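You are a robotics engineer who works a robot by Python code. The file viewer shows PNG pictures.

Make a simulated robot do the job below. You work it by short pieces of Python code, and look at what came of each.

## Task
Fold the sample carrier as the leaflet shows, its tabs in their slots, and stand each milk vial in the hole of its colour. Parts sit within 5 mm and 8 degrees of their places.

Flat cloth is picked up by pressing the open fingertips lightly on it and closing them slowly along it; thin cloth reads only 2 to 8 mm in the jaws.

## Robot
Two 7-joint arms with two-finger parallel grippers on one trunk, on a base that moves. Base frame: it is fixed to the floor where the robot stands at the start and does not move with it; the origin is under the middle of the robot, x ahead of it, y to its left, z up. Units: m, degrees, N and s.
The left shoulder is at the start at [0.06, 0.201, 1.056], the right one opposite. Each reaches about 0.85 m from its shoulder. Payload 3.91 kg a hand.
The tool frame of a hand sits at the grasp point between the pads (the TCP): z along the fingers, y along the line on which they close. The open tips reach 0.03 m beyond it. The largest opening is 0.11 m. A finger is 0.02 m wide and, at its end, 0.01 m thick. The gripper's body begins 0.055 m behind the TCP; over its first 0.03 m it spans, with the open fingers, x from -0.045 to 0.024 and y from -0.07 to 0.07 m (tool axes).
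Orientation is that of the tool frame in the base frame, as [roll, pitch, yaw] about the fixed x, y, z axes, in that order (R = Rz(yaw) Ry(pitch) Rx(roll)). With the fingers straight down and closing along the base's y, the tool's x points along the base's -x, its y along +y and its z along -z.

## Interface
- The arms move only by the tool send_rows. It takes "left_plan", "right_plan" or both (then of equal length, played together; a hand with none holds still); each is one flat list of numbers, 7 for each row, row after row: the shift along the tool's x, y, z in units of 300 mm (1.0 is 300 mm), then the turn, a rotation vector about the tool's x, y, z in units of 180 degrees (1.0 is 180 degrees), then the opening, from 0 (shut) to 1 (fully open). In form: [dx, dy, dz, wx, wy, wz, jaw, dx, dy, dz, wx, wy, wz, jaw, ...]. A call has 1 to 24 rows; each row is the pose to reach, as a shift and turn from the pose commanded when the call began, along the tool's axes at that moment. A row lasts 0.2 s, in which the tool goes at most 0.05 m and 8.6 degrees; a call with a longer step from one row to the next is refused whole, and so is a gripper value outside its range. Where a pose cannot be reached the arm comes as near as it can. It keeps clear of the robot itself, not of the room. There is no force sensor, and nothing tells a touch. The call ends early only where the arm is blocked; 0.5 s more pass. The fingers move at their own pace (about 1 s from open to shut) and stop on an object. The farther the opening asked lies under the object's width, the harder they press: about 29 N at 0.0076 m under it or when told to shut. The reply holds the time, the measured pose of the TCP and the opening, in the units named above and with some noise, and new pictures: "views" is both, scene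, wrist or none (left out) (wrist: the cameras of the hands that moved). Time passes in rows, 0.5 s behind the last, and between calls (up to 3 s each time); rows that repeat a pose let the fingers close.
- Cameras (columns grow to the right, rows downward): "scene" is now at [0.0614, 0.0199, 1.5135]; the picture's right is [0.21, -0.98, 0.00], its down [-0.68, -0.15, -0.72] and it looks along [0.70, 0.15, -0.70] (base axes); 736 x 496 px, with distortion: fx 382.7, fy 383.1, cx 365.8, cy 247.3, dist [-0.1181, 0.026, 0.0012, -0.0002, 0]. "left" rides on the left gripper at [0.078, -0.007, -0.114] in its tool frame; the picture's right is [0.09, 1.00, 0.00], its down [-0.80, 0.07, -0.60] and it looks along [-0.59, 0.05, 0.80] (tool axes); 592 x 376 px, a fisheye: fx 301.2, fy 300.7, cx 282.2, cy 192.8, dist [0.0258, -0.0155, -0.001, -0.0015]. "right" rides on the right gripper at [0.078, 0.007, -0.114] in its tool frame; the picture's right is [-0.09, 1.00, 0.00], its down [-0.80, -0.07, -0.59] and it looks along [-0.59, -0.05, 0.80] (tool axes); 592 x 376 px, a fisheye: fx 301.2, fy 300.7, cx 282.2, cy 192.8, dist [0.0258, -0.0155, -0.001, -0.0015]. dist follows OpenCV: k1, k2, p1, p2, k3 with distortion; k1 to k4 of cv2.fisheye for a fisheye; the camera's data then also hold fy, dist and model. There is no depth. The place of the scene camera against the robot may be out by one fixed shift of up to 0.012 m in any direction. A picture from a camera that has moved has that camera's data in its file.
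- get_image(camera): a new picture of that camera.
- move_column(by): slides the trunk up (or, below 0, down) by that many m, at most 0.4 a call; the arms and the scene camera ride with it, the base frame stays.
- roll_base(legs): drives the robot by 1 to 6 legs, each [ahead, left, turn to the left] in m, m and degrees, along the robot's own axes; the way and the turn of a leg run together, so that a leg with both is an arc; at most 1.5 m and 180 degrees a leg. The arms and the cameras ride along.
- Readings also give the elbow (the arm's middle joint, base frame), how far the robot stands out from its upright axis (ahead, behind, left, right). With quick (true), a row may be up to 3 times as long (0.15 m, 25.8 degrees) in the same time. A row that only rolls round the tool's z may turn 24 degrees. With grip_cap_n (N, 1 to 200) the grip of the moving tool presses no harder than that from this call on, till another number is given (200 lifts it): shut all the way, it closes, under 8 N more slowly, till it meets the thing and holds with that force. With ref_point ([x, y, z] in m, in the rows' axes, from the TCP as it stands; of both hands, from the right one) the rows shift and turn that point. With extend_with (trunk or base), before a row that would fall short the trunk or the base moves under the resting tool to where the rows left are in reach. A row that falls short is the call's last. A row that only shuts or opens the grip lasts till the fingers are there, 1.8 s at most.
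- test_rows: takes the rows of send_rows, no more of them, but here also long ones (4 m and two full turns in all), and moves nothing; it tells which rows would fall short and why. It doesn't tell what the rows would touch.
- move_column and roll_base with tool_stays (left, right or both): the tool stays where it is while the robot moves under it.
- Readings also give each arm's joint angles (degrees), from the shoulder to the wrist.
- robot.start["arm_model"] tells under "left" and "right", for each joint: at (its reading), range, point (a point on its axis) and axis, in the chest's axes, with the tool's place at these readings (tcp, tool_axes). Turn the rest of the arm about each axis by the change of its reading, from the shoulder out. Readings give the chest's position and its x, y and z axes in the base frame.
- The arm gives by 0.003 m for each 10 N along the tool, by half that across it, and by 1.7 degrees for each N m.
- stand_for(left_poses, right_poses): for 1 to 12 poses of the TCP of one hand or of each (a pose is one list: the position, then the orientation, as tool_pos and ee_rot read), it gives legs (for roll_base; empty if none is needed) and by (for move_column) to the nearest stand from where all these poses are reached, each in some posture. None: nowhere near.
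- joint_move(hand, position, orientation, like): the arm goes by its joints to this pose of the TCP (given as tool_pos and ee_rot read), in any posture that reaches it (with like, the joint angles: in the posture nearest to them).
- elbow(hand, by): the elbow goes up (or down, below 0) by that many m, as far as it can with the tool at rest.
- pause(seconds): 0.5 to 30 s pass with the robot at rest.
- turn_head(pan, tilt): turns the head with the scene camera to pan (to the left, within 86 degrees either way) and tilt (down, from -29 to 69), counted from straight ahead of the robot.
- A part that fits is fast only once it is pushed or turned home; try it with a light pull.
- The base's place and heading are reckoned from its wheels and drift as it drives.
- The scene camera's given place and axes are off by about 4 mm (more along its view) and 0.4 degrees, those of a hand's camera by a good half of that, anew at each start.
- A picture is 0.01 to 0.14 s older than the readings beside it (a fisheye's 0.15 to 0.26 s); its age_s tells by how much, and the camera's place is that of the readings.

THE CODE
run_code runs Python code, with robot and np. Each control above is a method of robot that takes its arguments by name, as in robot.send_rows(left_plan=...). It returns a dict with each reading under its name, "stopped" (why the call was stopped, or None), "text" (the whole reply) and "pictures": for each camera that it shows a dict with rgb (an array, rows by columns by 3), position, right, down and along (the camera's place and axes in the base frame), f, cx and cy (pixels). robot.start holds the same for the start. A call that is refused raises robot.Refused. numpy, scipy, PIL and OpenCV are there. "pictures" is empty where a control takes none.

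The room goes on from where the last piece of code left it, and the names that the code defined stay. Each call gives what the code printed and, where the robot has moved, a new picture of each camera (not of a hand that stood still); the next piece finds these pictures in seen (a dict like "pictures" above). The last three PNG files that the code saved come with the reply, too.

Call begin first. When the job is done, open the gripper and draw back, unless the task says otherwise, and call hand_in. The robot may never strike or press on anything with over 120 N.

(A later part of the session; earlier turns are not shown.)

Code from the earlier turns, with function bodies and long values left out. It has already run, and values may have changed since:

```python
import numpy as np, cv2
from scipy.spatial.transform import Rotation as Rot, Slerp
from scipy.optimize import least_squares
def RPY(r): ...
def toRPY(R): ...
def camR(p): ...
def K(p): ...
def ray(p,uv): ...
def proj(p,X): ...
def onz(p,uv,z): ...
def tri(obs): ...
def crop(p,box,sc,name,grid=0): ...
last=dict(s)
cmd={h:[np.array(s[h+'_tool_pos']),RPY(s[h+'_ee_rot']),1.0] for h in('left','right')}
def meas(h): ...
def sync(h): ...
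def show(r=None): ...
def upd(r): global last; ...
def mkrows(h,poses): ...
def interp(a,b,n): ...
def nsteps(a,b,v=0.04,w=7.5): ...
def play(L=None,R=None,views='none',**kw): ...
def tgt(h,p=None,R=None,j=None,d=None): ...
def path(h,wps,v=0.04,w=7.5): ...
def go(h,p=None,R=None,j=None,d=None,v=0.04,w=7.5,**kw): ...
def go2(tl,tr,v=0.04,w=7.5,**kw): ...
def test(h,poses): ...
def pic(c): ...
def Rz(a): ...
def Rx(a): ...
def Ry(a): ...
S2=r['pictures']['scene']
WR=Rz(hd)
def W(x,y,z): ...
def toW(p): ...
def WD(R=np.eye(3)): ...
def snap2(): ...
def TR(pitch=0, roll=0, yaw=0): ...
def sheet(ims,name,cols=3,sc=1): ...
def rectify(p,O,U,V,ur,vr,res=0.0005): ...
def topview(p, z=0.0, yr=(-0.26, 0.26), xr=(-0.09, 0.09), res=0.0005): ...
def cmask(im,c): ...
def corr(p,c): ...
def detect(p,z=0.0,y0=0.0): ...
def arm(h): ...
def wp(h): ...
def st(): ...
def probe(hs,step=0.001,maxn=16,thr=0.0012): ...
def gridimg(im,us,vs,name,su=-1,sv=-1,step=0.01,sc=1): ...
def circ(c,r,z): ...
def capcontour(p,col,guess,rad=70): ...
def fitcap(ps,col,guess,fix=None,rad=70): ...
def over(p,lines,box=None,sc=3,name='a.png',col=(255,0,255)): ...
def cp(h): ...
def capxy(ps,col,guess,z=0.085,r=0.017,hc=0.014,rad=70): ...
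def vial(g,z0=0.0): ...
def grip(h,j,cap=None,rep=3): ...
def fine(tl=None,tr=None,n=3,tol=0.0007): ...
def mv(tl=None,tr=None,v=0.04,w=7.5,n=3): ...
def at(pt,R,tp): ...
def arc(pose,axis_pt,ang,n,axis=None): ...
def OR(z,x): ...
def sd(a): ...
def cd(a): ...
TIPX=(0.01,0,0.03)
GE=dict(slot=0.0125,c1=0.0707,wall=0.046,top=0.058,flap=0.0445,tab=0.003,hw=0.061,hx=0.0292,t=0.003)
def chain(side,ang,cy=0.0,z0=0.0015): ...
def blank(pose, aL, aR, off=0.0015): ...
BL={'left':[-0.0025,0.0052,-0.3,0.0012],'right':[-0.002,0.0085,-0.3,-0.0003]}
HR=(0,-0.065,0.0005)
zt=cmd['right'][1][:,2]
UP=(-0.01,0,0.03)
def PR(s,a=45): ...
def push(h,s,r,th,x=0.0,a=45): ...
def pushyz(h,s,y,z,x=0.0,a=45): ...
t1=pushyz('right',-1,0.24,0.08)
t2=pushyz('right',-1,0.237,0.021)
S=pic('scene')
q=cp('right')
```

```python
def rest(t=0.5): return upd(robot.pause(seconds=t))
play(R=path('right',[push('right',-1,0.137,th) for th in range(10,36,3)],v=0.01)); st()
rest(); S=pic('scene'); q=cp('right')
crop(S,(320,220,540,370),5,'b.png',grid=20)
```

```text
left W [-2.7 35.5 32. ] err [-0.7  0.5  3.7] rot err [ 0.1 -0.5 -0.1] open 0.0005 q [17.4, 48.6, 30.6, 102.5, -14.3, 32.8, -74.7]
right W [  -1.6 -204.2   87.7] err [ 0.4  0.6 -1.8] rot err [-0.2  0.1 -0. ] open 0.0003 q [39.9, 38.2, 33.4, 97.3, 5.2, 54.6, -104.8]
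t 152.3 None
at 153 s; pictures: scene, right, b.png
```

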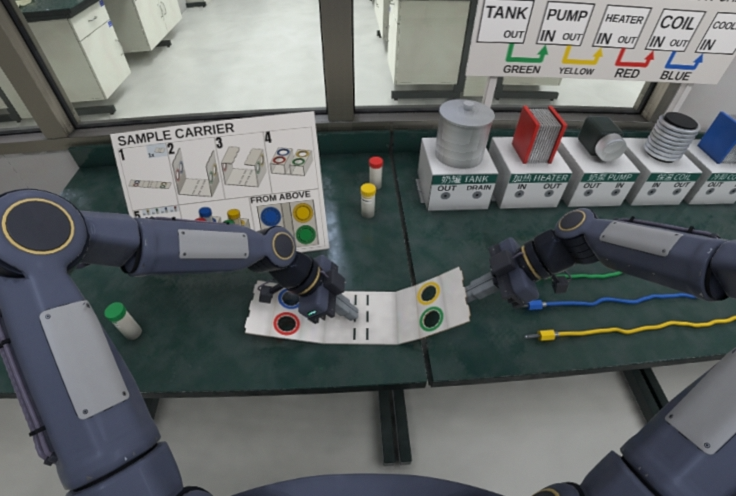

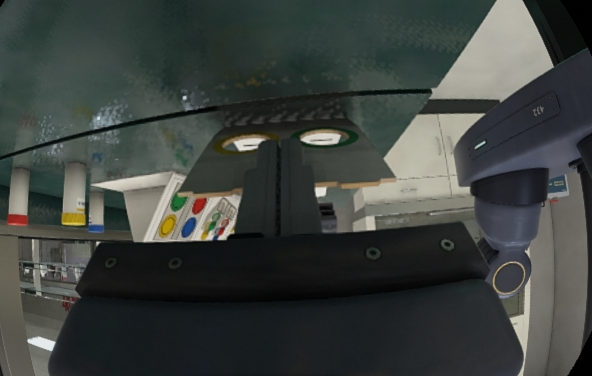

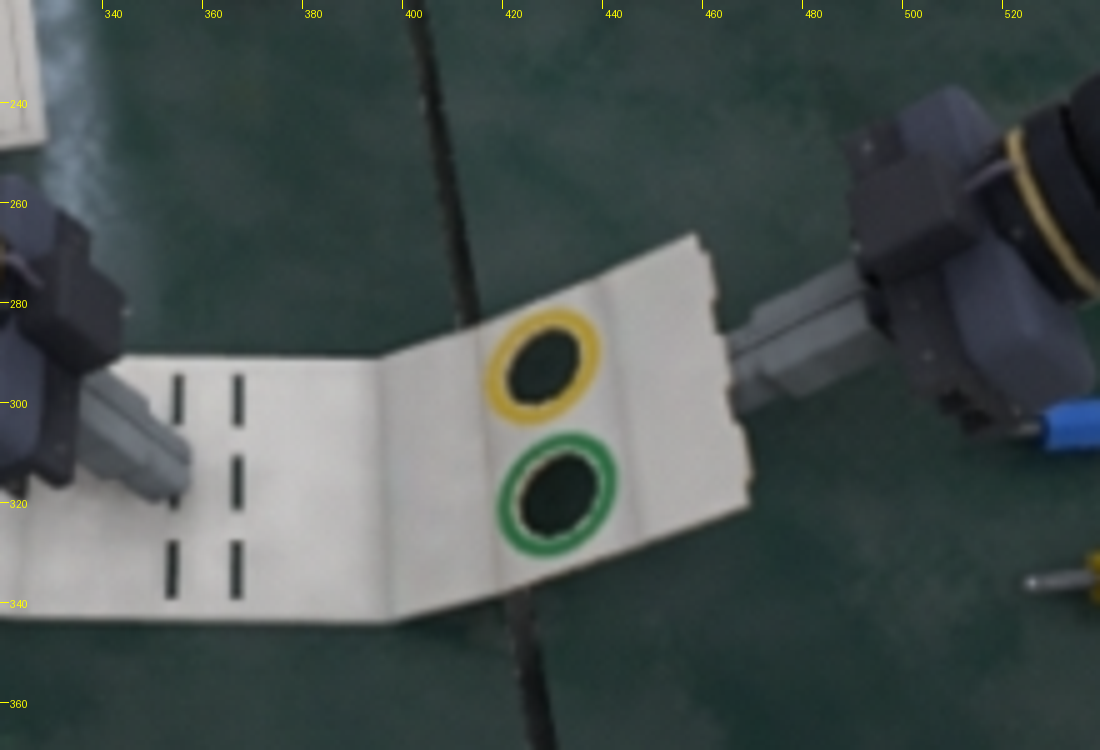

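```python
wps=[push('right',-1,r,th) for r,th in((0.137,38),(0.137,42),(0.136,46),(0.130,50),(0.124,54),(0.116,58),(0.108,62),(0.098,66),(0.088,70),(0.078,74),(0.066,78),(0.055,82),(0.045,86),(0.041,90))]
play(R=path('right',wps,v=0.008)); st()
rest(); S=pic('scene'); q=cp('right')
crop(S,(300,200,520,370),5,'b.png',grid=20)
```

```text
left W [-2.6 35.6 32.1] err [-0.6  0.6  3.8] rot err [-0.  -0.1 -0.1] open 0.0005 q [17.6, 48.8, 30.7, 102.1, -14.2, 33.2, -74.7]
right W [ -0.4 -93.   57.2] err [ 1.6 -1.4  2.4] rot err [-0.2  0.1  0.1] open 0.0003 q [26.9, 45.6, 32.2, 102.3, 3.8, 38.3, -95.9]
t 158.8 None
at 159 s; pictures: scene, right, b.png
```

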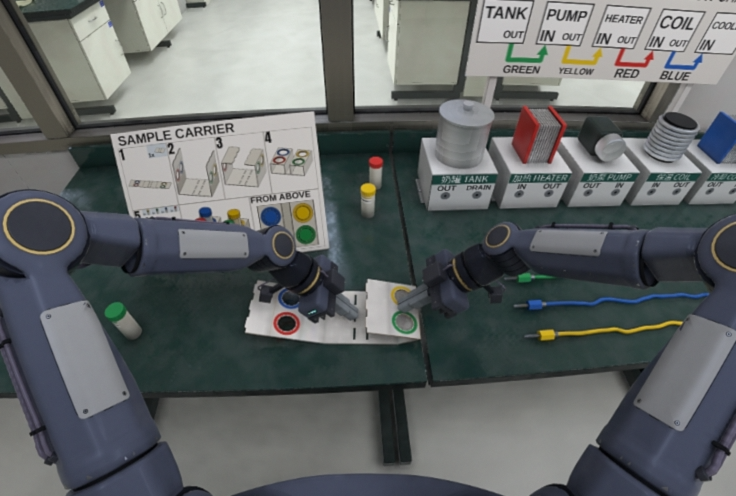

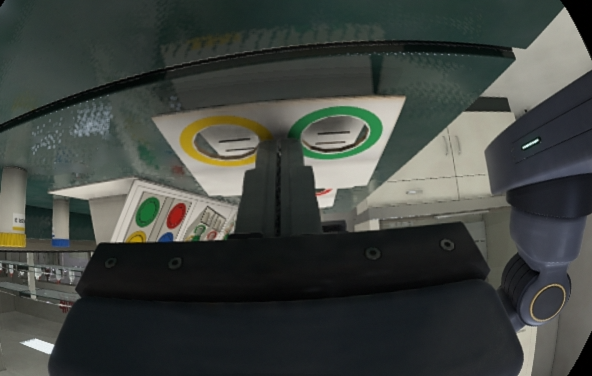

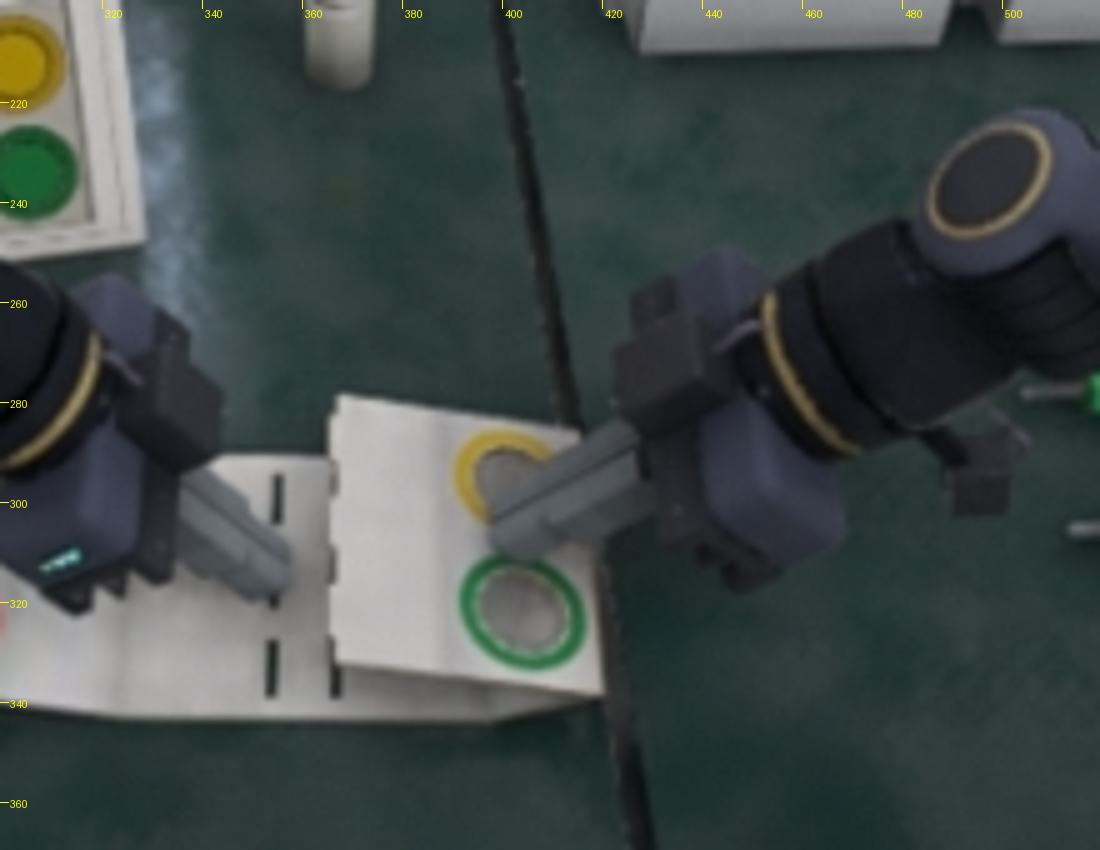

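```python
S5=S
sync('right')
play(R=path('right',[tgt('right',d=WR@np.array([0,-0.02,0.02])),tgt('right',d=WR@np.array([0,-0.06,0.045])),tgt('right',d=WR@np.array([0,-0.11,0.07]))],v=0.008)); st()
rest(1.0); S=pic('scene'); q=cp('right')
crop(S,(300,200,520,370),5,'b.png',grid=20)
# scene-camera correction from the flat blank
def sc_fit(S,pts):
    f=lambda c: np.r_[np.concatenate([proj(corr(S,c),W(*w))[0]-uv for w,uv in pts]),c[:3]/0.01*0.3,c[3:]/0.007*0.3]
    so=least_squares(f,np.zeros(6)); return so.x,so.fun
d=detect(S2,0.002,0.0); print({k:(np.round(v[0],1),np.round(v[1]*1000,1)) for k,v in d.items()})
```

```text
left W [-2.4 35.7 32. ] err [-0.4  0.7  3.7] rot err [ 0.   0.  -0.1] open 0.0005 q [17.6, 48.8, 30.8, 102.2, -14.1, 33.2, -74.7]
right W [  -1.8 -201.4  124.3] err [-1.5  1.6 -2.8] rot err [-0.  -0.1 -0.2] open 0.0003 q [39.6, 34.5, 35.4, 96.4, 6.2, 58.3, -102.0]
t 163.0 None
{'blue': (array([289.8, 302.6]), array([ 23.1, 145. ,   2. ])), 'red': (array([286. , 327.5]), array([-34.9, 145. ,   2. ])), 'yellow': (array([431. , 303.2]), array([  22.3, -143.6,    2. ])), 'green': (array([434.2, 328.2]), array([ -35.8, -143.8,    2. ])), 's0L': (array([354.1, 315.7]), array([-7.2, 12.7,  2. ])), 's0R': (array([366.4, 315.5]), array([ -6.6, -11.8,   2. ])), 's-1L': (array([353.7, 332.8]), array([-45.4,  12.7,   2. ])), 's-1R': (array([366.5, 332.6]), array([-45. , -11.9,   2. ]))}
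at 164 s; pictures: scene, right, b.png
```

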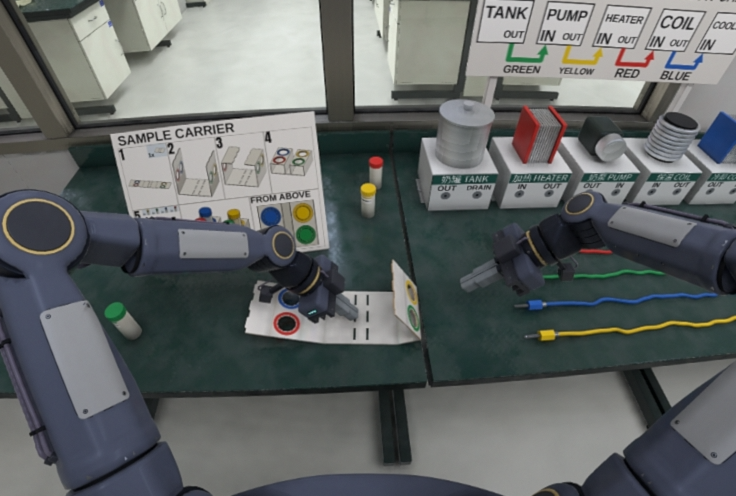

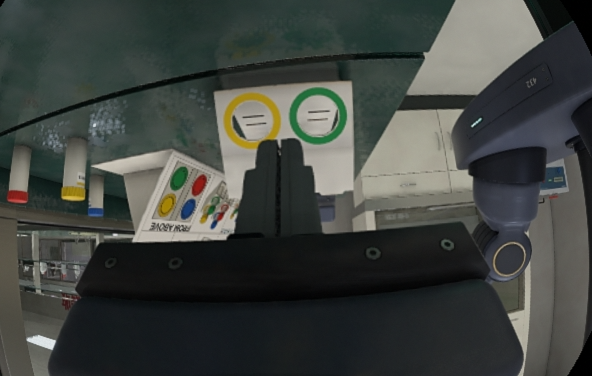

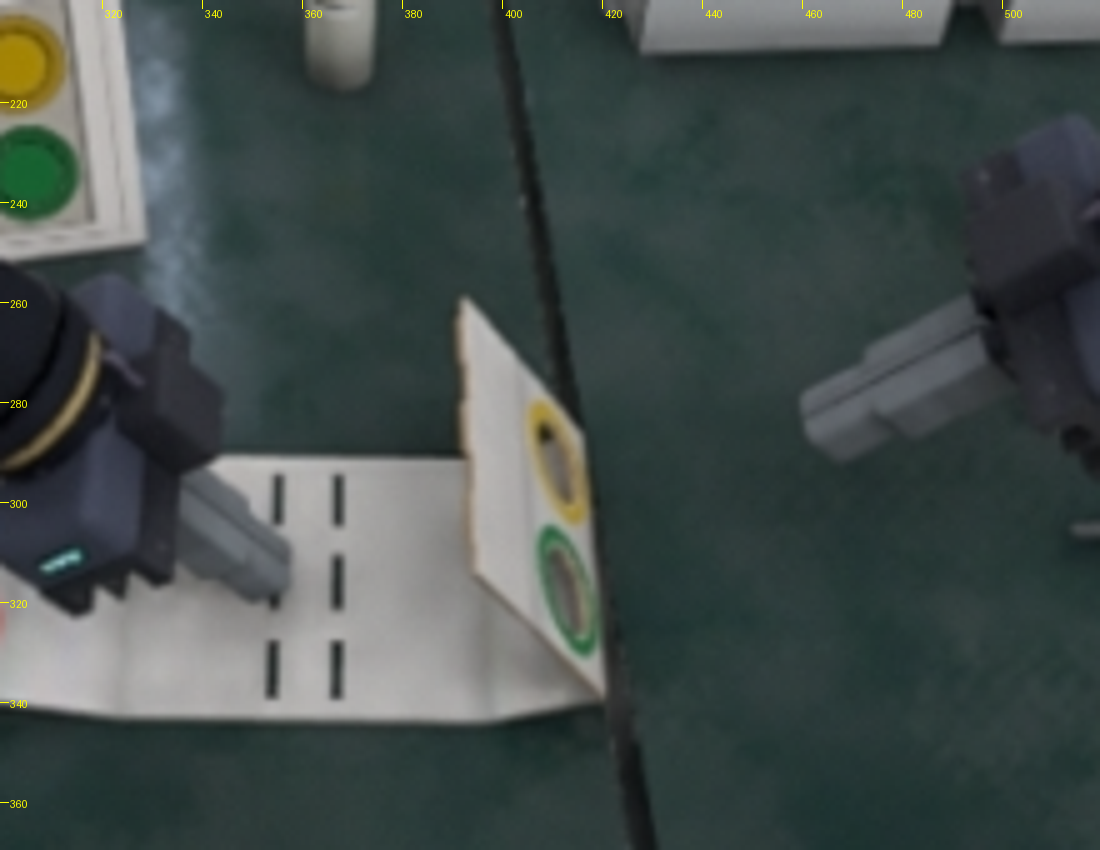

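```python
BL['scene']=[-0.0022,0.0068,-0.3,0.0005]
def bpt(pose,x,y,z): return Rz(pose[2])@np.array([x,y,0])+np.array([pose[0],pose[1],pose[3]+z])
ring=GE['c1']+GE['wall']+GE['top']/2
mp={'blue':(0.0292,ring),'red':(-0.0292,ring),'yellow':(0.0292,-ring),'green':(-0.0292,-ring),'s0L':(0,0.0125),'s0R':(0,-0.0125),'s-1L':(-0.0393,0.0125),'s-1R':(-0.0393,-0.0125)}
cs_,f_=sc_fit(S2,[(bpt(BL['scene'],*mp[k],0.0015),v[0]) for k,v in d.items()]); print(cs_,np.round(f_,1))
def scn():
    return corr(pic('scene'),cs_)
def front(p,pose,yr=(-0.24,0.24),zr=(-0.01,0.17),res=0.0003,x=-0.061):
    Q=WR@Rz(pose[2])
    return rectify(p,W(*bpt(pose,x,0,0)),-Q[:,1],-Q[:,2],(-yr[1],-yr[0]),(-zr[1],-zr[0]),res)
def frontpt(p,pose,uv,x=-0.061):
    Q=WR@Rz(pose[2]); O=W(*bpt(pose,x,0,0)); d=ray(p,uv); t=((O-p['position'])@Q[:,0])/(d@Q[:,0])
    return ((p['position']+d*t[:,None]-O)@Q)[:,1:]
def angs(P,s):
    d=np.diff(P,axis=0); a=np.degrees(np.unwrap(np.arctan2(d[:,1],s*d[:,0]))); return np.round(np.diff(np.r_[0,a]),1),np.round(np.linalg.norm(d,axis=1)*1000,1)
def px(X,Y,box,sc): return (box[0]+X/sc-0.5,box[1]+Y/sc-0.5)
for SS,pts in((S5,[(495,721),(602,695),(445,672),(338,663)]),(S,[(495,721),(604,697),(536,633),(474,573)])):
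    P=frontpt(corr(SS,cs_),BL['scene'],[px(*a,(300,200),5) for a in pts]); print(np.round(P*1000,1),angs(P,-1))
gridimg(*front(corr(S,cs_),BL['scene'],res=0.00035),'a.png')
```

```text
[-0.0071 -0.0035 -0.0045 -0.0012 -0.0015 -0.0019] [ 0.1  0.1  0.   0.   0.2  0.1 -0.  -0.  -0.1 -0.3  0.  -0.  -0.1 -0.  -0.1  0.2 -0.2 -0.1 -0.1 -0.1 -0.1 -0.1]
[[ -74.5   -1.2]
 [-113.4   19.1]
 [ -53.6   36.8]
 [ -14.3   43.3]] (array([ 27.5, 135.9,   7.1]), array([43.8, 62.3, 39.8]))
[[ -74.2   -0.5]
 [-113.9   18.2]
 [ -84.5   65.5]
 [ -60.1  105.4]] (array([25.2, 96.7, -0.6]), array([43.9, 55.7, 46.8]))
at 164 s; pictures: a.png
```

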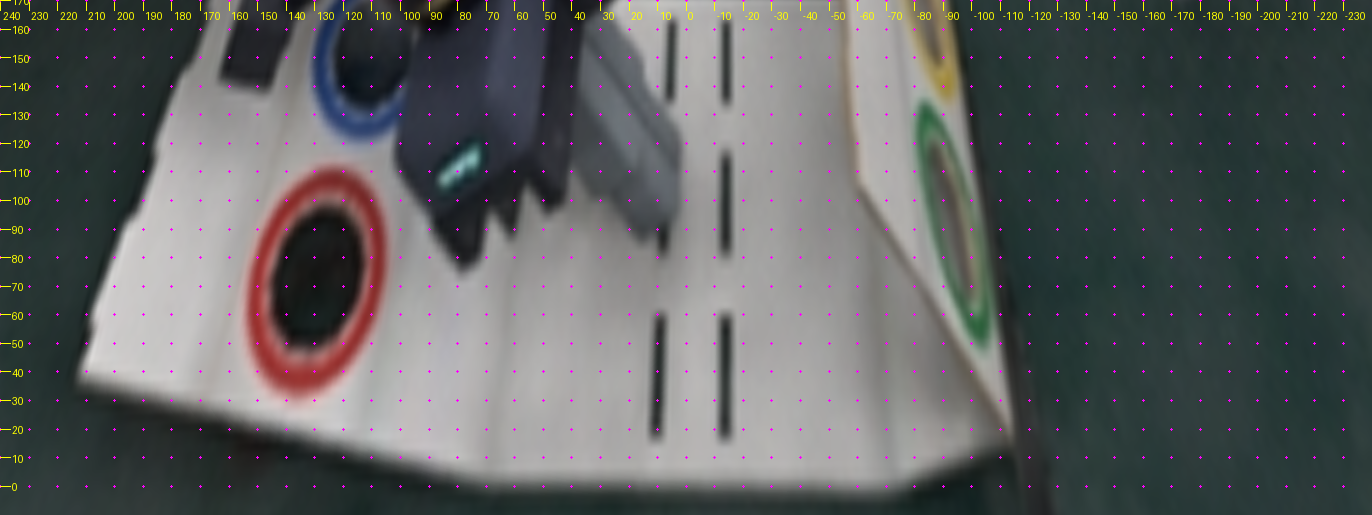

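```python
go('left',d=[0,0,0.03],v=0.01)
mv(tgt('left',W(-0.02,0.18,0.17),TR(0,0,-30),0),tgt('right',W(-0.02,-0.2,0.19),TR(0,0,30),0),n=0); st()
def HO(s,lean=50,az=25):
    z=np.array([sd(lean)*cd(az),-s*sd(lean)*sd(az),-cd(lean)]); return OR(z,(0,0,-1))
def hold(h,z,x=-0.042,y=0.03,lean=50,az=25):
    s=1 if h=='left' else -1; R=HO(s,lean,az); cx,cy,_,z0=BL[h]
    return (at((cx+x,cy+y,z),R,TIPX),R,0)
def CL(pitch,up=True,th=90,s=1):
    # clamp from the front on a panel whose direction is th ; pitch: from the crease axis toward the panel's root
    d=np.array([0,s*cd(th),sd(th)]); z=np.array([cd(pitch),0,0])-d*sd(pitch)
    return OR(z,d if up else -d)
for back in(0,0.06,0.12):
    o=WR@np.array([back,0,0]); sh=lambda t:(t[0]+o,t[1],t[2])
    print(back,'hold',test('left',[sh(hold('left',0.003))]))
    print(back,'clampUp',test('left',[sh((W(-0.07,0.075,0.04),CL(30),0))]))
    print(back,'clampDn',test('left',[sh((W(-0.07,0.075,0.09),CL(35,False),0))]))
```

```text
left W [-21.8 181.2 169.1] err [-1.8  1.2 -0.9] rot err [ 0.1 -0.2  0.1] open 0.0005 q [-7.0, 21.6, 3.7, 99.0, -23.7, 64.9, -8.4]
right W [ -20.1 -200.9  188. ] err [-0.1 -0.9 -2. ] rot err [-0.3 -0.2  0.1] open 0.0003 q [-1.8, 20.8, 12.0, 96.9, -25.9, 69.4, -6.1]
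t 168.1 None
0 hold every row is in reach
0 clampUp every row is in reach
0 clampDn every row is in reach
0.06 hold every row is in reach
0.06 clampUp every row is in reach
0.06 clampDn every row is in reach
0.12 hold every row is in reach
0.12 clampUp every row is in reach
0.12 clampDn every row is in reach
at 168 s; pictures: scene, right, left
```

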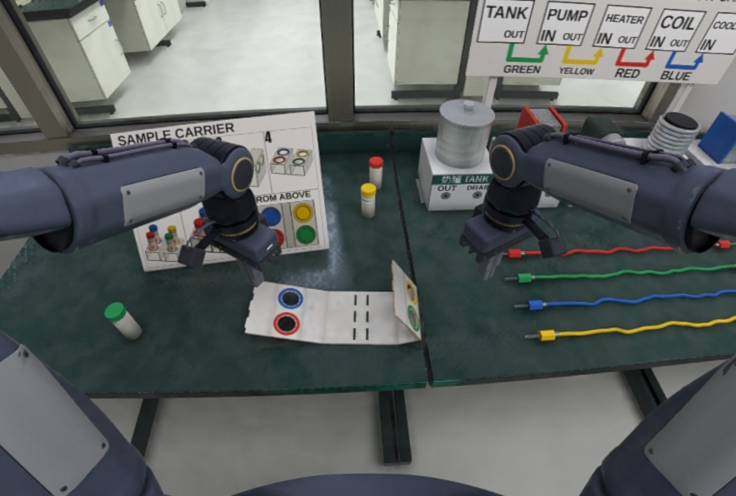

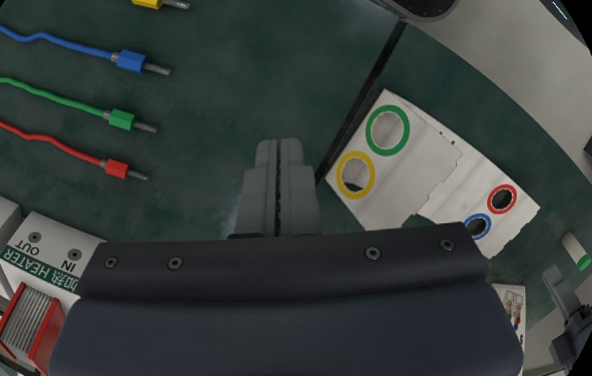

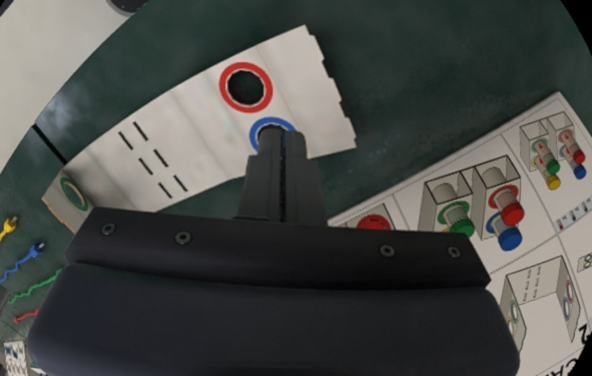

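```python
r=upd(robot.roll_base(legs=[[-0.08,0,0]])); print(r['robot x, y, heading'])
mv(tgt('left',W(-0.02,0.09,0.17),TR(0,0,0),0),tgt('right',W(-0.02,-0.22,0.2),TR(0,0,0),0),n=0); rest()
def slots(p,pose,thr=None):
    Q=WR@Rz(pose[2]); O=W(*bpt(pose,0,0,0.0015))
    im,us,vs=rectify(p,O,Q[:,1],Q[:,0],(-0.035,0.035),(-0.06,0.06),0.00025)
    g=cv2.cvtColor(im,cv2.COLOR_RGB2GRAY).astype(np.float32)
    bg=cv2.morphologyEx(g,cv2.MORPH_CLOSE,np.ones((1,41)))
    m=(g<0.55*bg)&(bg>60)
    n,lab,stt,ce=cv2.connectedComponentsWithStats(m.astype(np.uint8)); out=[]
    for k in range(1,n):
        if 88<stt[k,3]<116 and 8<stt[k,2]<30 and stt[k,4]>600:
            y=us[0]+ce[k,0]*0.00025; x=vs[0]+ce[k,1]*0.00025
            out.append((x,y,round(x/0.0393)*0.0393,0.0125*np.sign(y)))
    return np.array(out)
def loc(p,pose,verbose=True):
    pose=list(pose)
    for it in range(2):
        o=slots(p,pose)
        if len(o)<1: print('no slots'); return pose
        def f(x):
            c,s_=cd(x[2]),sd(x[2])
            return np.r_[c*o[:,2]-s_*o[:,3]+x[0]-o[:,0],s_*o[:,2]+c*o[:,3]+x[1]-o[:,1],x[2]*1e-5]
        so=least_squares(f,np.zeros(3),x_scale=[1e-3,1e-3,1]); x=so.x
        b=bpt(pose,x[0],x[1],0); pose=[b[0],b[1],pose[2]+x[2],pose[3]]
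    if verbose: print('loc',len(o),np.round([pose[0]*1000,pose[1]*1000,pose[2]],2),'res',np.round(np.abs(so.fun).max()*1000,2))
    return pose
p=cp('left'); S=scn(); pl=loc(p,BL['left']); ps_=loc(S,BL['scene'])
mv(tgt('left',W(-0.02,0.22,0.17),TR(0,0,0),0),tgt('right',W(-0.02,0.0,0.19),TR(0,0,0),0),n=0); rest()
q=cp('right'); pr=loc(q,BL['right']); 
over(q,blank(pr,(16,-3,0),(25,97,0)),(60,0,520,240),3,'a.png')
```

```text
[0.0688, -0.1767, 13.7]
loc 6 [-3.6   3.95 -0.38] res 0.61
loc 5 [-2.62  5.34 -0.71] res 0.22
loc 6 [-5.28  4.86 -0.43] res 0.68
at 174 s; pictures: scene, right, left, a.png
```

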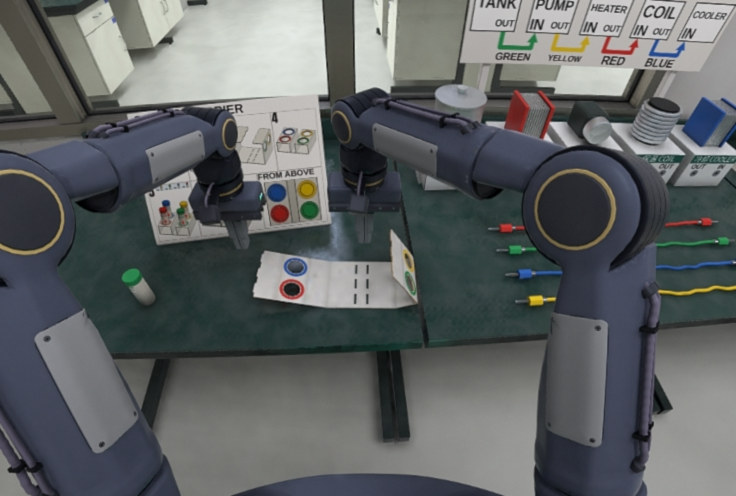

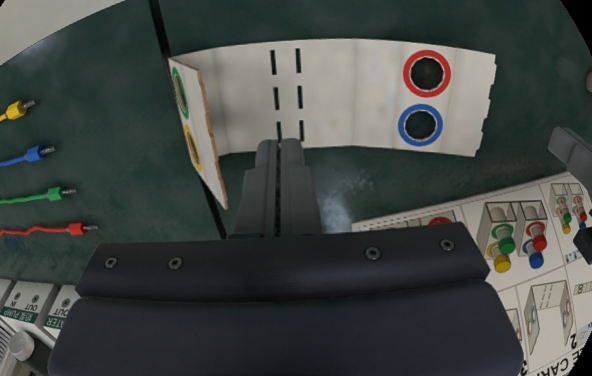

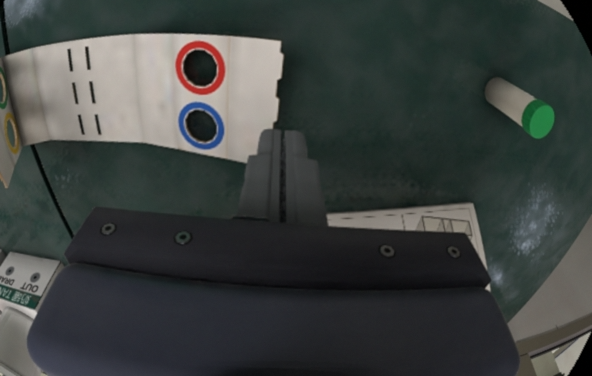

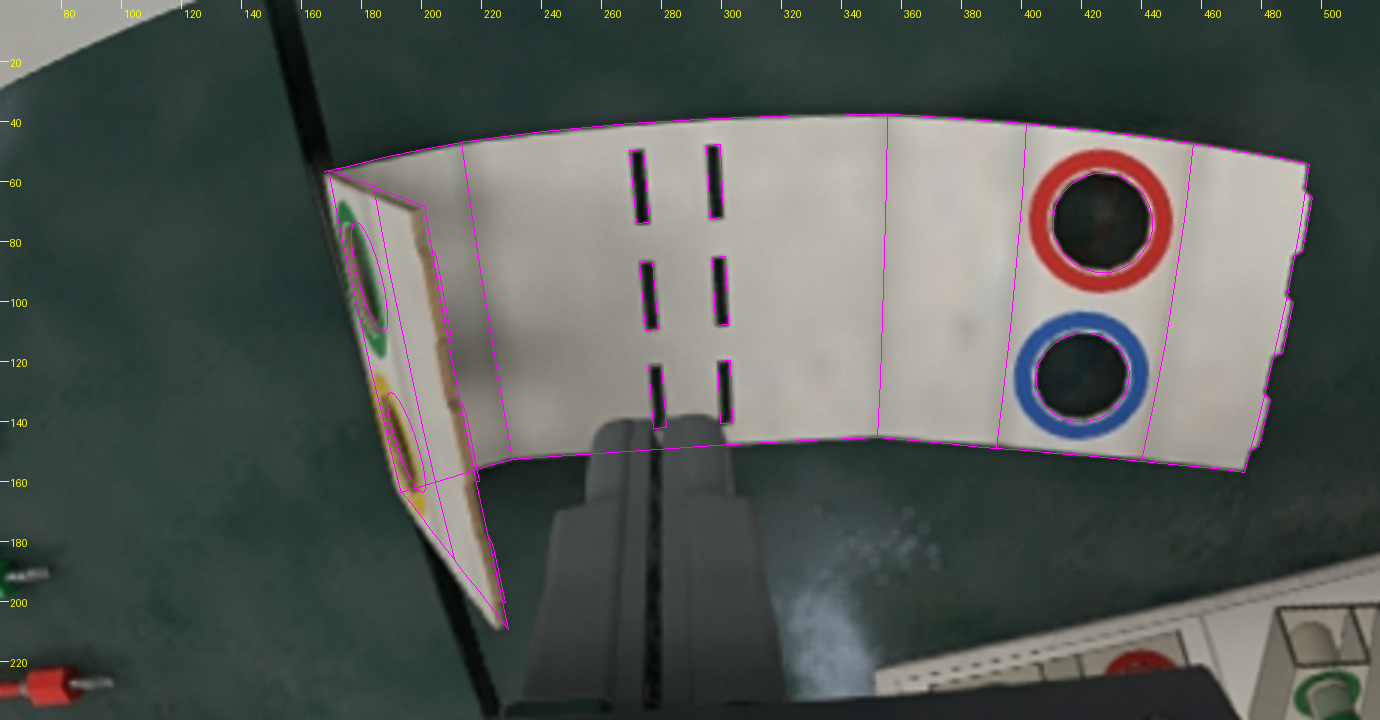

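```python
BL['left']=pl; BL['right']=pr; BL['scene']=ps_
def BW(h,x,y,z): return W(*bpt(BL[h],x,y,z))
def BO(h,z,x):
    Q=Rz(BL[h][2]); return OR(Q@np.array(z,float),Q@np.array(x,float))
def deep(h,s,a1,a2,r=0.030,j=0.0,x=0.0):
    P,D=chain(s,(a1,a2,0),0,0); d=np.r_[0,D[1]]; tip=P[1]+r*D[1]
    R=BO(h,-d,(-1,0,0)); return (BW(h,x,*tip)-R[:,2]*0.03,R,j)
t0=deep('right',-1,25,96.5,0.13,0.25); t1=deep('right',-1,25,96.5,0.03,0.25)
print(test('right',[t0,t1]+[deep('right',-1,a,121.5-a) for a in(50,80,110)]+[deep('right',-1,130,-20),deep('right',-1,90,0),deep('right',-1,90,0,0.13)]))
print(test('left',[hold('left',0.06),hold('left',0.0)]))
mv(hold('left',0.07),None,n=0); mv(hold('left',0.008),None,v=0.015); st()
lg=probe(['left'],thr=0.003); st()
mv(None,t0,v=0.02); st(); rest(); q=cp('right')
over(q,blank(pr,(16,-3,0),(25,96.5,0)),(60,0,520,240),3,'a.png')
```

```text
every row is in reach
every row is in reach
left W [-61.2  40.2  35.8] err [-0.6 -0.7  0.9] rot err [ 0.1 -0.3 -0. ] open 0.0005 q [-49.5, 55.8, -43.1, 125.0, -23.4, -39.0, 26.5]
right W [-23.9  -0.3 190.8] err [-3.9 -0.3  0.8] rot err [-0.1  0.2  0.3] open 0.0003 q [-25.5, 47.5, 7.5, 65.7, -23.1, 78.9, 37.6]
t 179.7 None
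left [(33.9, 34.2), (32.9, 33.7), (31.9, 33.5), (30.9, 31.8), (29.9, 30.8), (28.9, 30.6), (27.9, 29.9), (26.9, 29.2), (25.9, 29.1), (24.9, 28.2), (23.9, 28.1)]
left W [-59.9  39.6  28.1] err [ 0.8 -1.4  4.2] rot err [-0.1 -1.   0.3] open 0.0005 q [-48.7, 57.6, -42.8, 124.8, -22.2, -41.4, 26.0]
right W [-24.2  -0.6 190.9] err [-4.2 -0.6  0.9] rot err [-0.1  0.2  0.3] open 0.0003 q [-25.5, 47.6, 7.5, 65.6, -23.1, 78.9, 37.6]
t 184.9 None
left W [-58.7  40.9  28.8] err [ 1.9 -0.1  4.9] rot err [-0.2 -1.   0.1] open 0.0005 q [-48.7, 57.6, -42.8, 124.9, -22.2, -41.4, 25.9]
right W [ -5.4 -23.3 155.3] err [0. 0. 0.] rot err [-0.  0.  0.] open 0.0273 q [-35.1, 63.1, -4.0, 52.9, -37.9, 95.8, 39.8]
t 187.3 None
at 188 s; pictures: scene, right, left, a.png
```

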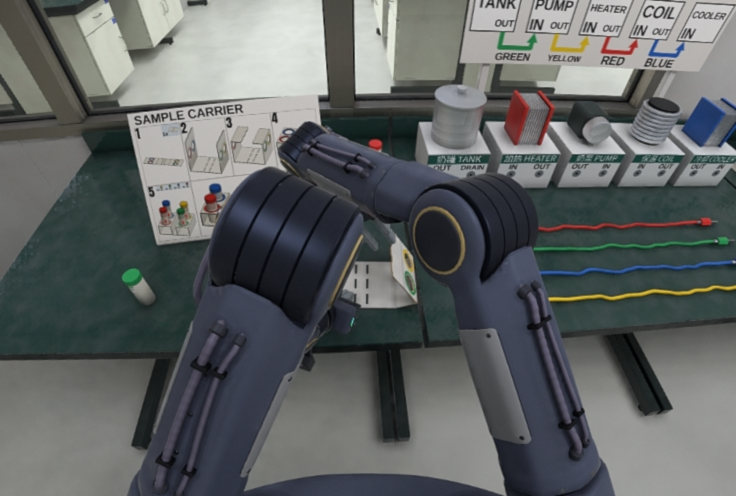

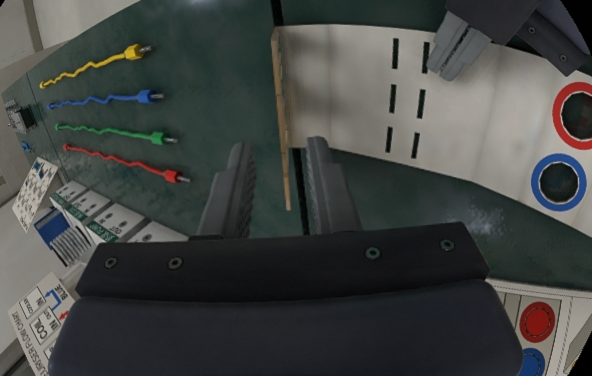

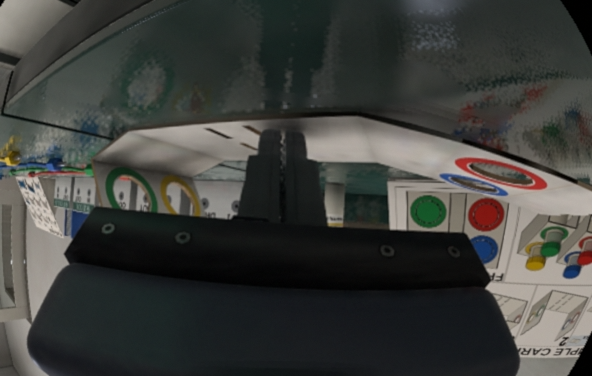

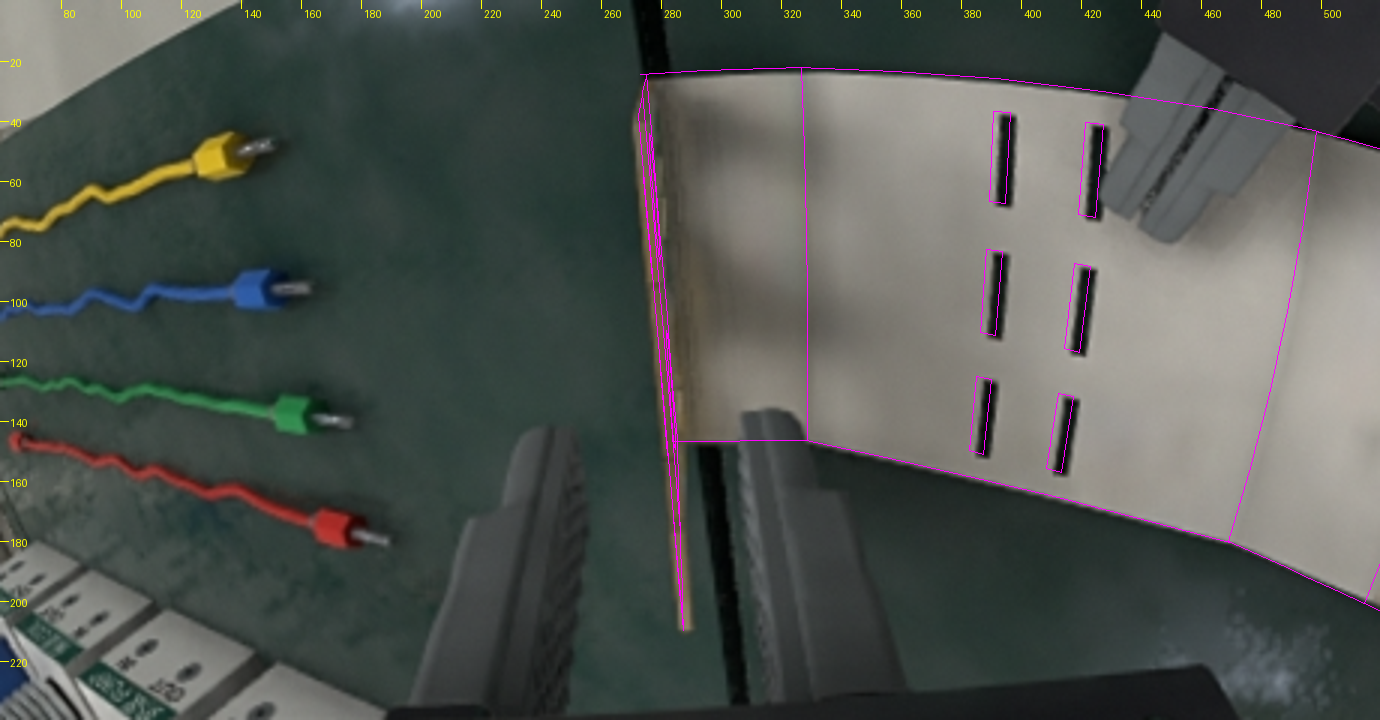

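```python
AM=robot.start['arm_model']
def fk(h,q,full=False):
    m=AM[h]; R=np.eye(3); t=np.zeros(3); pts=[]
    for i in range(7):
        a=np.array(m['axis'][i]); a=a/np.linalg.norm(a); p=np.array(m['point'][i])
        pts.append(R@p+t)
        Q=Rot.from_rotvec(a*np.radians(q[i]-m['at'][i])).as_matrix()
        t=R@(p-Q@p)+t; R=R@Q
    C=np.array(last['chest axes']).T; c=np.array(last['chest position'])
    P=C@(R@np.array(m['tcp'])+t)+c; RR=C@R@np.array(m['tool_axes']).T
    return (P,RR,[C@x+c for x in pts]) if full else (P,RR)
def ik(h,pose,q0,q1=None):
    lim=np.array(AM[h]['range'],float); q0=np.clip(np.array(q0,float),lim[:,0]+1,lim[:,1]-1)
    def f(q):
        P,R=fk(h,q); r=np.r_[(P-pose[0])*1000,np.degrees(Rot.from_matrix(R.T@pose[1]).as_rotvec())*3,(q-q0)*0.003]
        if q1 is not None: r=np.r_[r,(q[0]-q1)*0.5]
        return r
    so=least_squares(f,q0,bounds=(lim[:,0],lim[:,1])); return so.x,np.linalg.norm(so.fun[:6])
for h in('left','right'):
    P,R,pts=fk(h,last[h+'_joint angles'],True); print(h,(P-meas(h)[0])*1000,toW(pts[3]),toW(last[h+'_elbow']),toW(pts[5]),toW(pts[1]))
q=last['left_joint angles']
for q1 in(-30,-10,10,30,50,70,90):
    q,e=ik('left',cmd['left'],q,q1); pts=fk('left',q,True)[2]; print(np.round(q),round(e,2),'elbow',toW(pts[3]))
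```

```text
left [-0.8995 -0.4804 -0.0666] [-0.302   0.0508  0.4488] [-0.2998  0.0489  0.4498] [-0.2046  0.1068  0.1578] [-0.4905  0.19    0.2053]
right [-0.0805 -1.33    0.5505] [-0.2437 -0.1024  0.4082] [-0.2456 -0.1008  0.4075] [-0.0045  0.0823  0.3304] [-0.4903 -0.2129  0.2051]
[-30.  49. -21. 125.  -8. -36.  -2.] 0.0 elbow [-0.27    0.1468  0.4578]
[-10.  46.   2. 125.   8. -36. -30.] 0.0 elbow [-0.2494  0.2301  0.4387]
[ 10.  50.  25. 125.  21. -40. -57.] 0.0 elbow [-0.2352  0.3067  0.3935]
[ 30.  63.  50. 125.  32. -50. -86.] 0.0 elbow [-0.2295  0.3841  0.2972]
[  49.  117.   90.  125.   27.  -84. -144.] 0.09 elbow [-0.2936  0.3503 -0.0178]
[  50.  118.   90.  125.   27.  -84. -145.] 1.84 elbow [-0.2975  0.3494 -0.0218]
[  50.  118.   90.  125.   27.  -83. -145.] 3.6 elbow [-0.3001  0.3515 -0.0225]
at 188 s; pictures: none, as the robot has not moved
```

```python
go('left',d=[0,0,0.02],v=0.01)
t=hold('left',0.11,x=-0.06,y=0.17); mv(t,None,n=0)
q,e=ik('left',t,[10,50,25,125,21,-40,-57],22); print(np.round(q),e,toW(fk('left',q,True)[2][3]))
def jm(h,t,like=None):
    kw={} if like is None else {'like':[float(a) for a in like]}
    r=upd(robot.joint_move(hand=h,position=[float(a) for a in t[0]],orientation=[float(a) for a in toRPY(t[1])],**kw)); sync(h); return r
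r=jm('left',t,q); st(); print(toW(last['left_elbow']))
mv(hold('left',0.05),None,n=0); st(); print(toW(last['left_elbow']))
```

```text
[ 22.  15.  17. 128. -41.  -8.   2.] 0.0048362825821276385 [-0.4111  0.334   0.5003]
left W [-77.9 179.9 136.9] err [0. 0. 0.] rot err [ 0. -0. -0.] open 0.0005 q [21.9, 14.7, 17.5, 128.9, -36.7, -8.4, -1.5]
right W [ -5.7 -22.3 155.1] err [-0.3  1.  -0.2] rot err [-0.1  0.  -0.1] open 0.0273 q [-35.1, 63.0, -4.0, 53.0, -37.9, 95.7, 39.8]
t 193.2 None
[-0.4147  0.3315  0.5012]
left W [-60.9  40.6  78.7] err [-0.2 -0.4  1.8] rot err [-0.  -0.1 -0.3] open 0.0005 q [-24.2, 36.6, -10.0, 125.6, 4.4, -25.6, -19.9]
right W [ -5.6 -22.9 155. ] err [-0.2  0.5 -0.3] rot err [-0.1  0.1 -0.1] open 0.0273 q [-35.2, 63.0, -4.0, 53.1, -37.9, 95.7, 39.8]
t 195.2 None
[-0.3095  0.2059  0.4893]
at 195 s; pictures: scene, left
```

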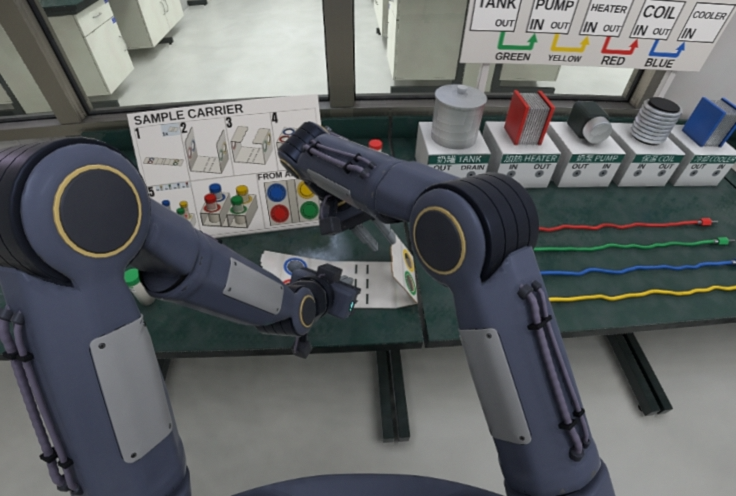

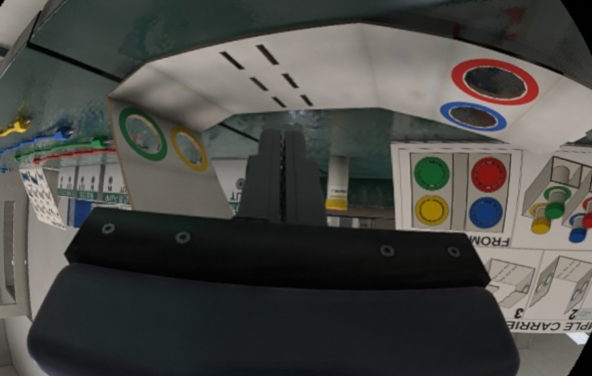

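```python
mv(hold('left',0.010),None,v=0.015); sync('left')
play(L=path('left',[hold('left',-0.0035)],v=0.003)); st()
rest(); q=cp('right'); BL['right']=loc(q,BL['right'])
t1=deep('right',-1,25,96.5,0.031,0.22)
mv(None,t1,v=0.012); st(); rest(); q=cp('right')
over(q,blank(BL['right'],(16,-3,0),(25,96.5,0)),(60,0,520,240),3,'a.png')
```

```text
left W [-60.6  40.4  29.3] err [ 0.  -0.6  5.9] rot err [-0.5 -1.1 -0.3] open 0.0005 q [-18.7, 46.1, -7.9, 125.1, -0.3, -36.1, -17.9]
right W [ -5.8 -22.8 155. ] err [-0.4  0.5 -0.3] rot err [-0.1  0.1 -0.2] open 0.0273 q [-35.1, 63.0, -4.0, 53.0, -37.9, 95.7, 39.8]
t 199.2 None
loc 6 [-2.78  8.31 -0.23] res 0.42
left W [-60.   40.3  29.1] err [ 0.6 -0.6  5.7] rot err [-0.5 -1.1 -0.3] open 0.0005 q [-18.7, 46.3, -7.8, 124.9, -0.3, -36.2, -17.9]
right W [ -2.8 -72.5  71.3] err [ 0.3 -0.3  0.1] rot err [-0.1  0.1 -0.3] open 0.0242 q [-29.1, 64.0, -4.5, 65.0, -41.1, 82.0, 44.3]
t 203.9 None
at 204 s; pictures: scene, right, left, a.png
```

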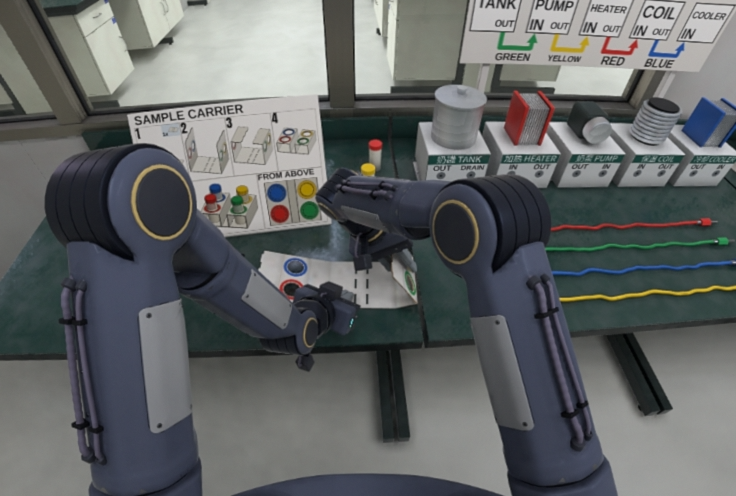

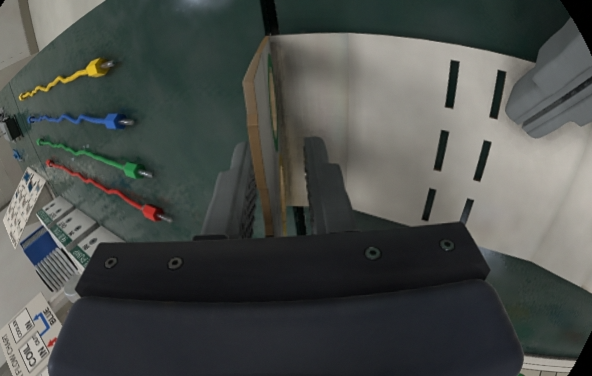

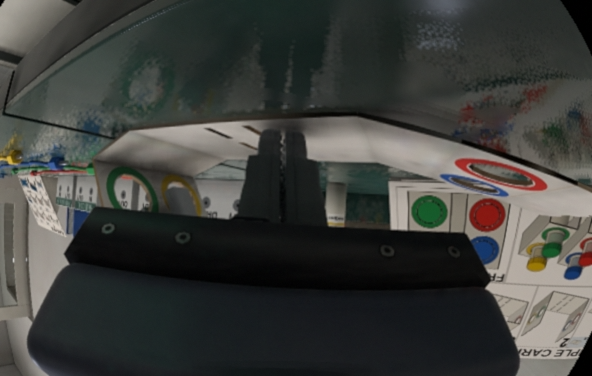

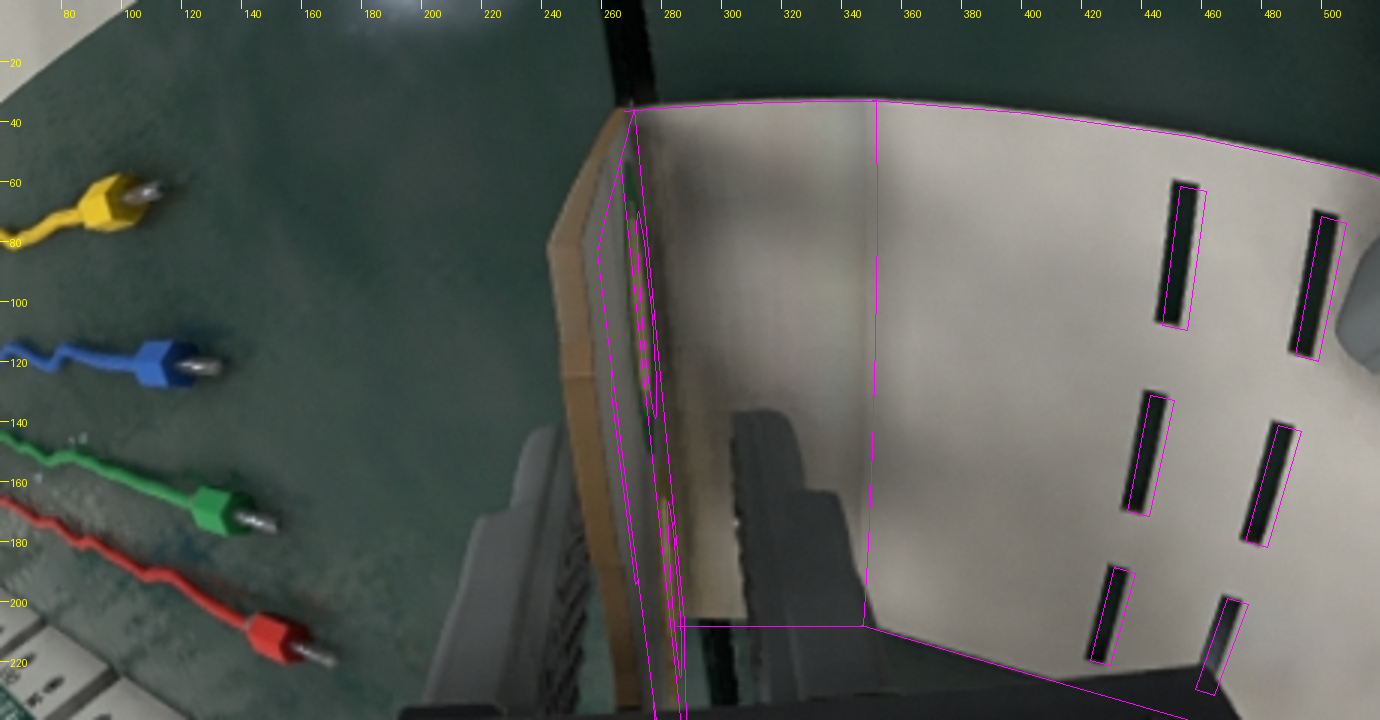

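```python
BL['right']=loc(q,BL['right'])
grip('right',0,cap=15,rep=4); st()
def dpath(h,s,a,b,r=0.031,step=4.0,x=0.0):
    n=int(np.ceil(max(abs(b[0]-a[0]),abs(b[0]+b[1]-a[0]-a[1]))/step))
    return [deep(h,s,a[0]+(b[0]-a[0])*t,a[1]+(b[1]-a[1])*t,r,0,x) for t in np.arange(1,n+1)/n]
play(R=dpath('right',-1,(25,96.5),(90,20))); st(); rest(); q=cp('right'); p=cp('left')
over(q,blank(BL['right'],(16,-3,0),(90,20,0)),(60,0,520,240),3,'a.png')
over(p,blank(BL['left'],(16,-3,0),(90,20,0)),(60,0,520,240),3,'b.png')
```

```text
loc 5 [-3.27  6.82 -0.22] res 0.35
left W [-59.9  40.1  29.2] err [ 0.7 -0.8  5.8] rot err [-0.5 -1.1 -0.2] open 0.0005 q [-18.7, 46.3, -7.8, 125.0, -0.3, -36.2, -17.9]
right W [ -3.9 -73.7  70.4] err [-0.8 -1.5 -0.8] rot err [-0.4  0.3 -0.3] open 0.0026 q [-29.1, 64.2, -4.6, 64.7, -41.1, 82.4, 44.2]
t 206.5 None
left W [-60.1  40.1  29.2] err [ 0.6 -0.9  5.8] rot err [-0.5 -1.1 -0.2] open 0.0005 q [-18.7, 46.3, -7.8, 124.9, -0.3, -36.2, -17.9]
right W [ -3.4 -41.1 102.9] err [ 0.1  1.9 -0.1] rot err [-0.7  0.4  0.2] open 0.0028 q [-27.9, 59.3, -0.1, 63.7, -35.6, 81.1, 41.3]
t 210.4 None
at 211 s; pictures: scene, right, a.png, b.png
```

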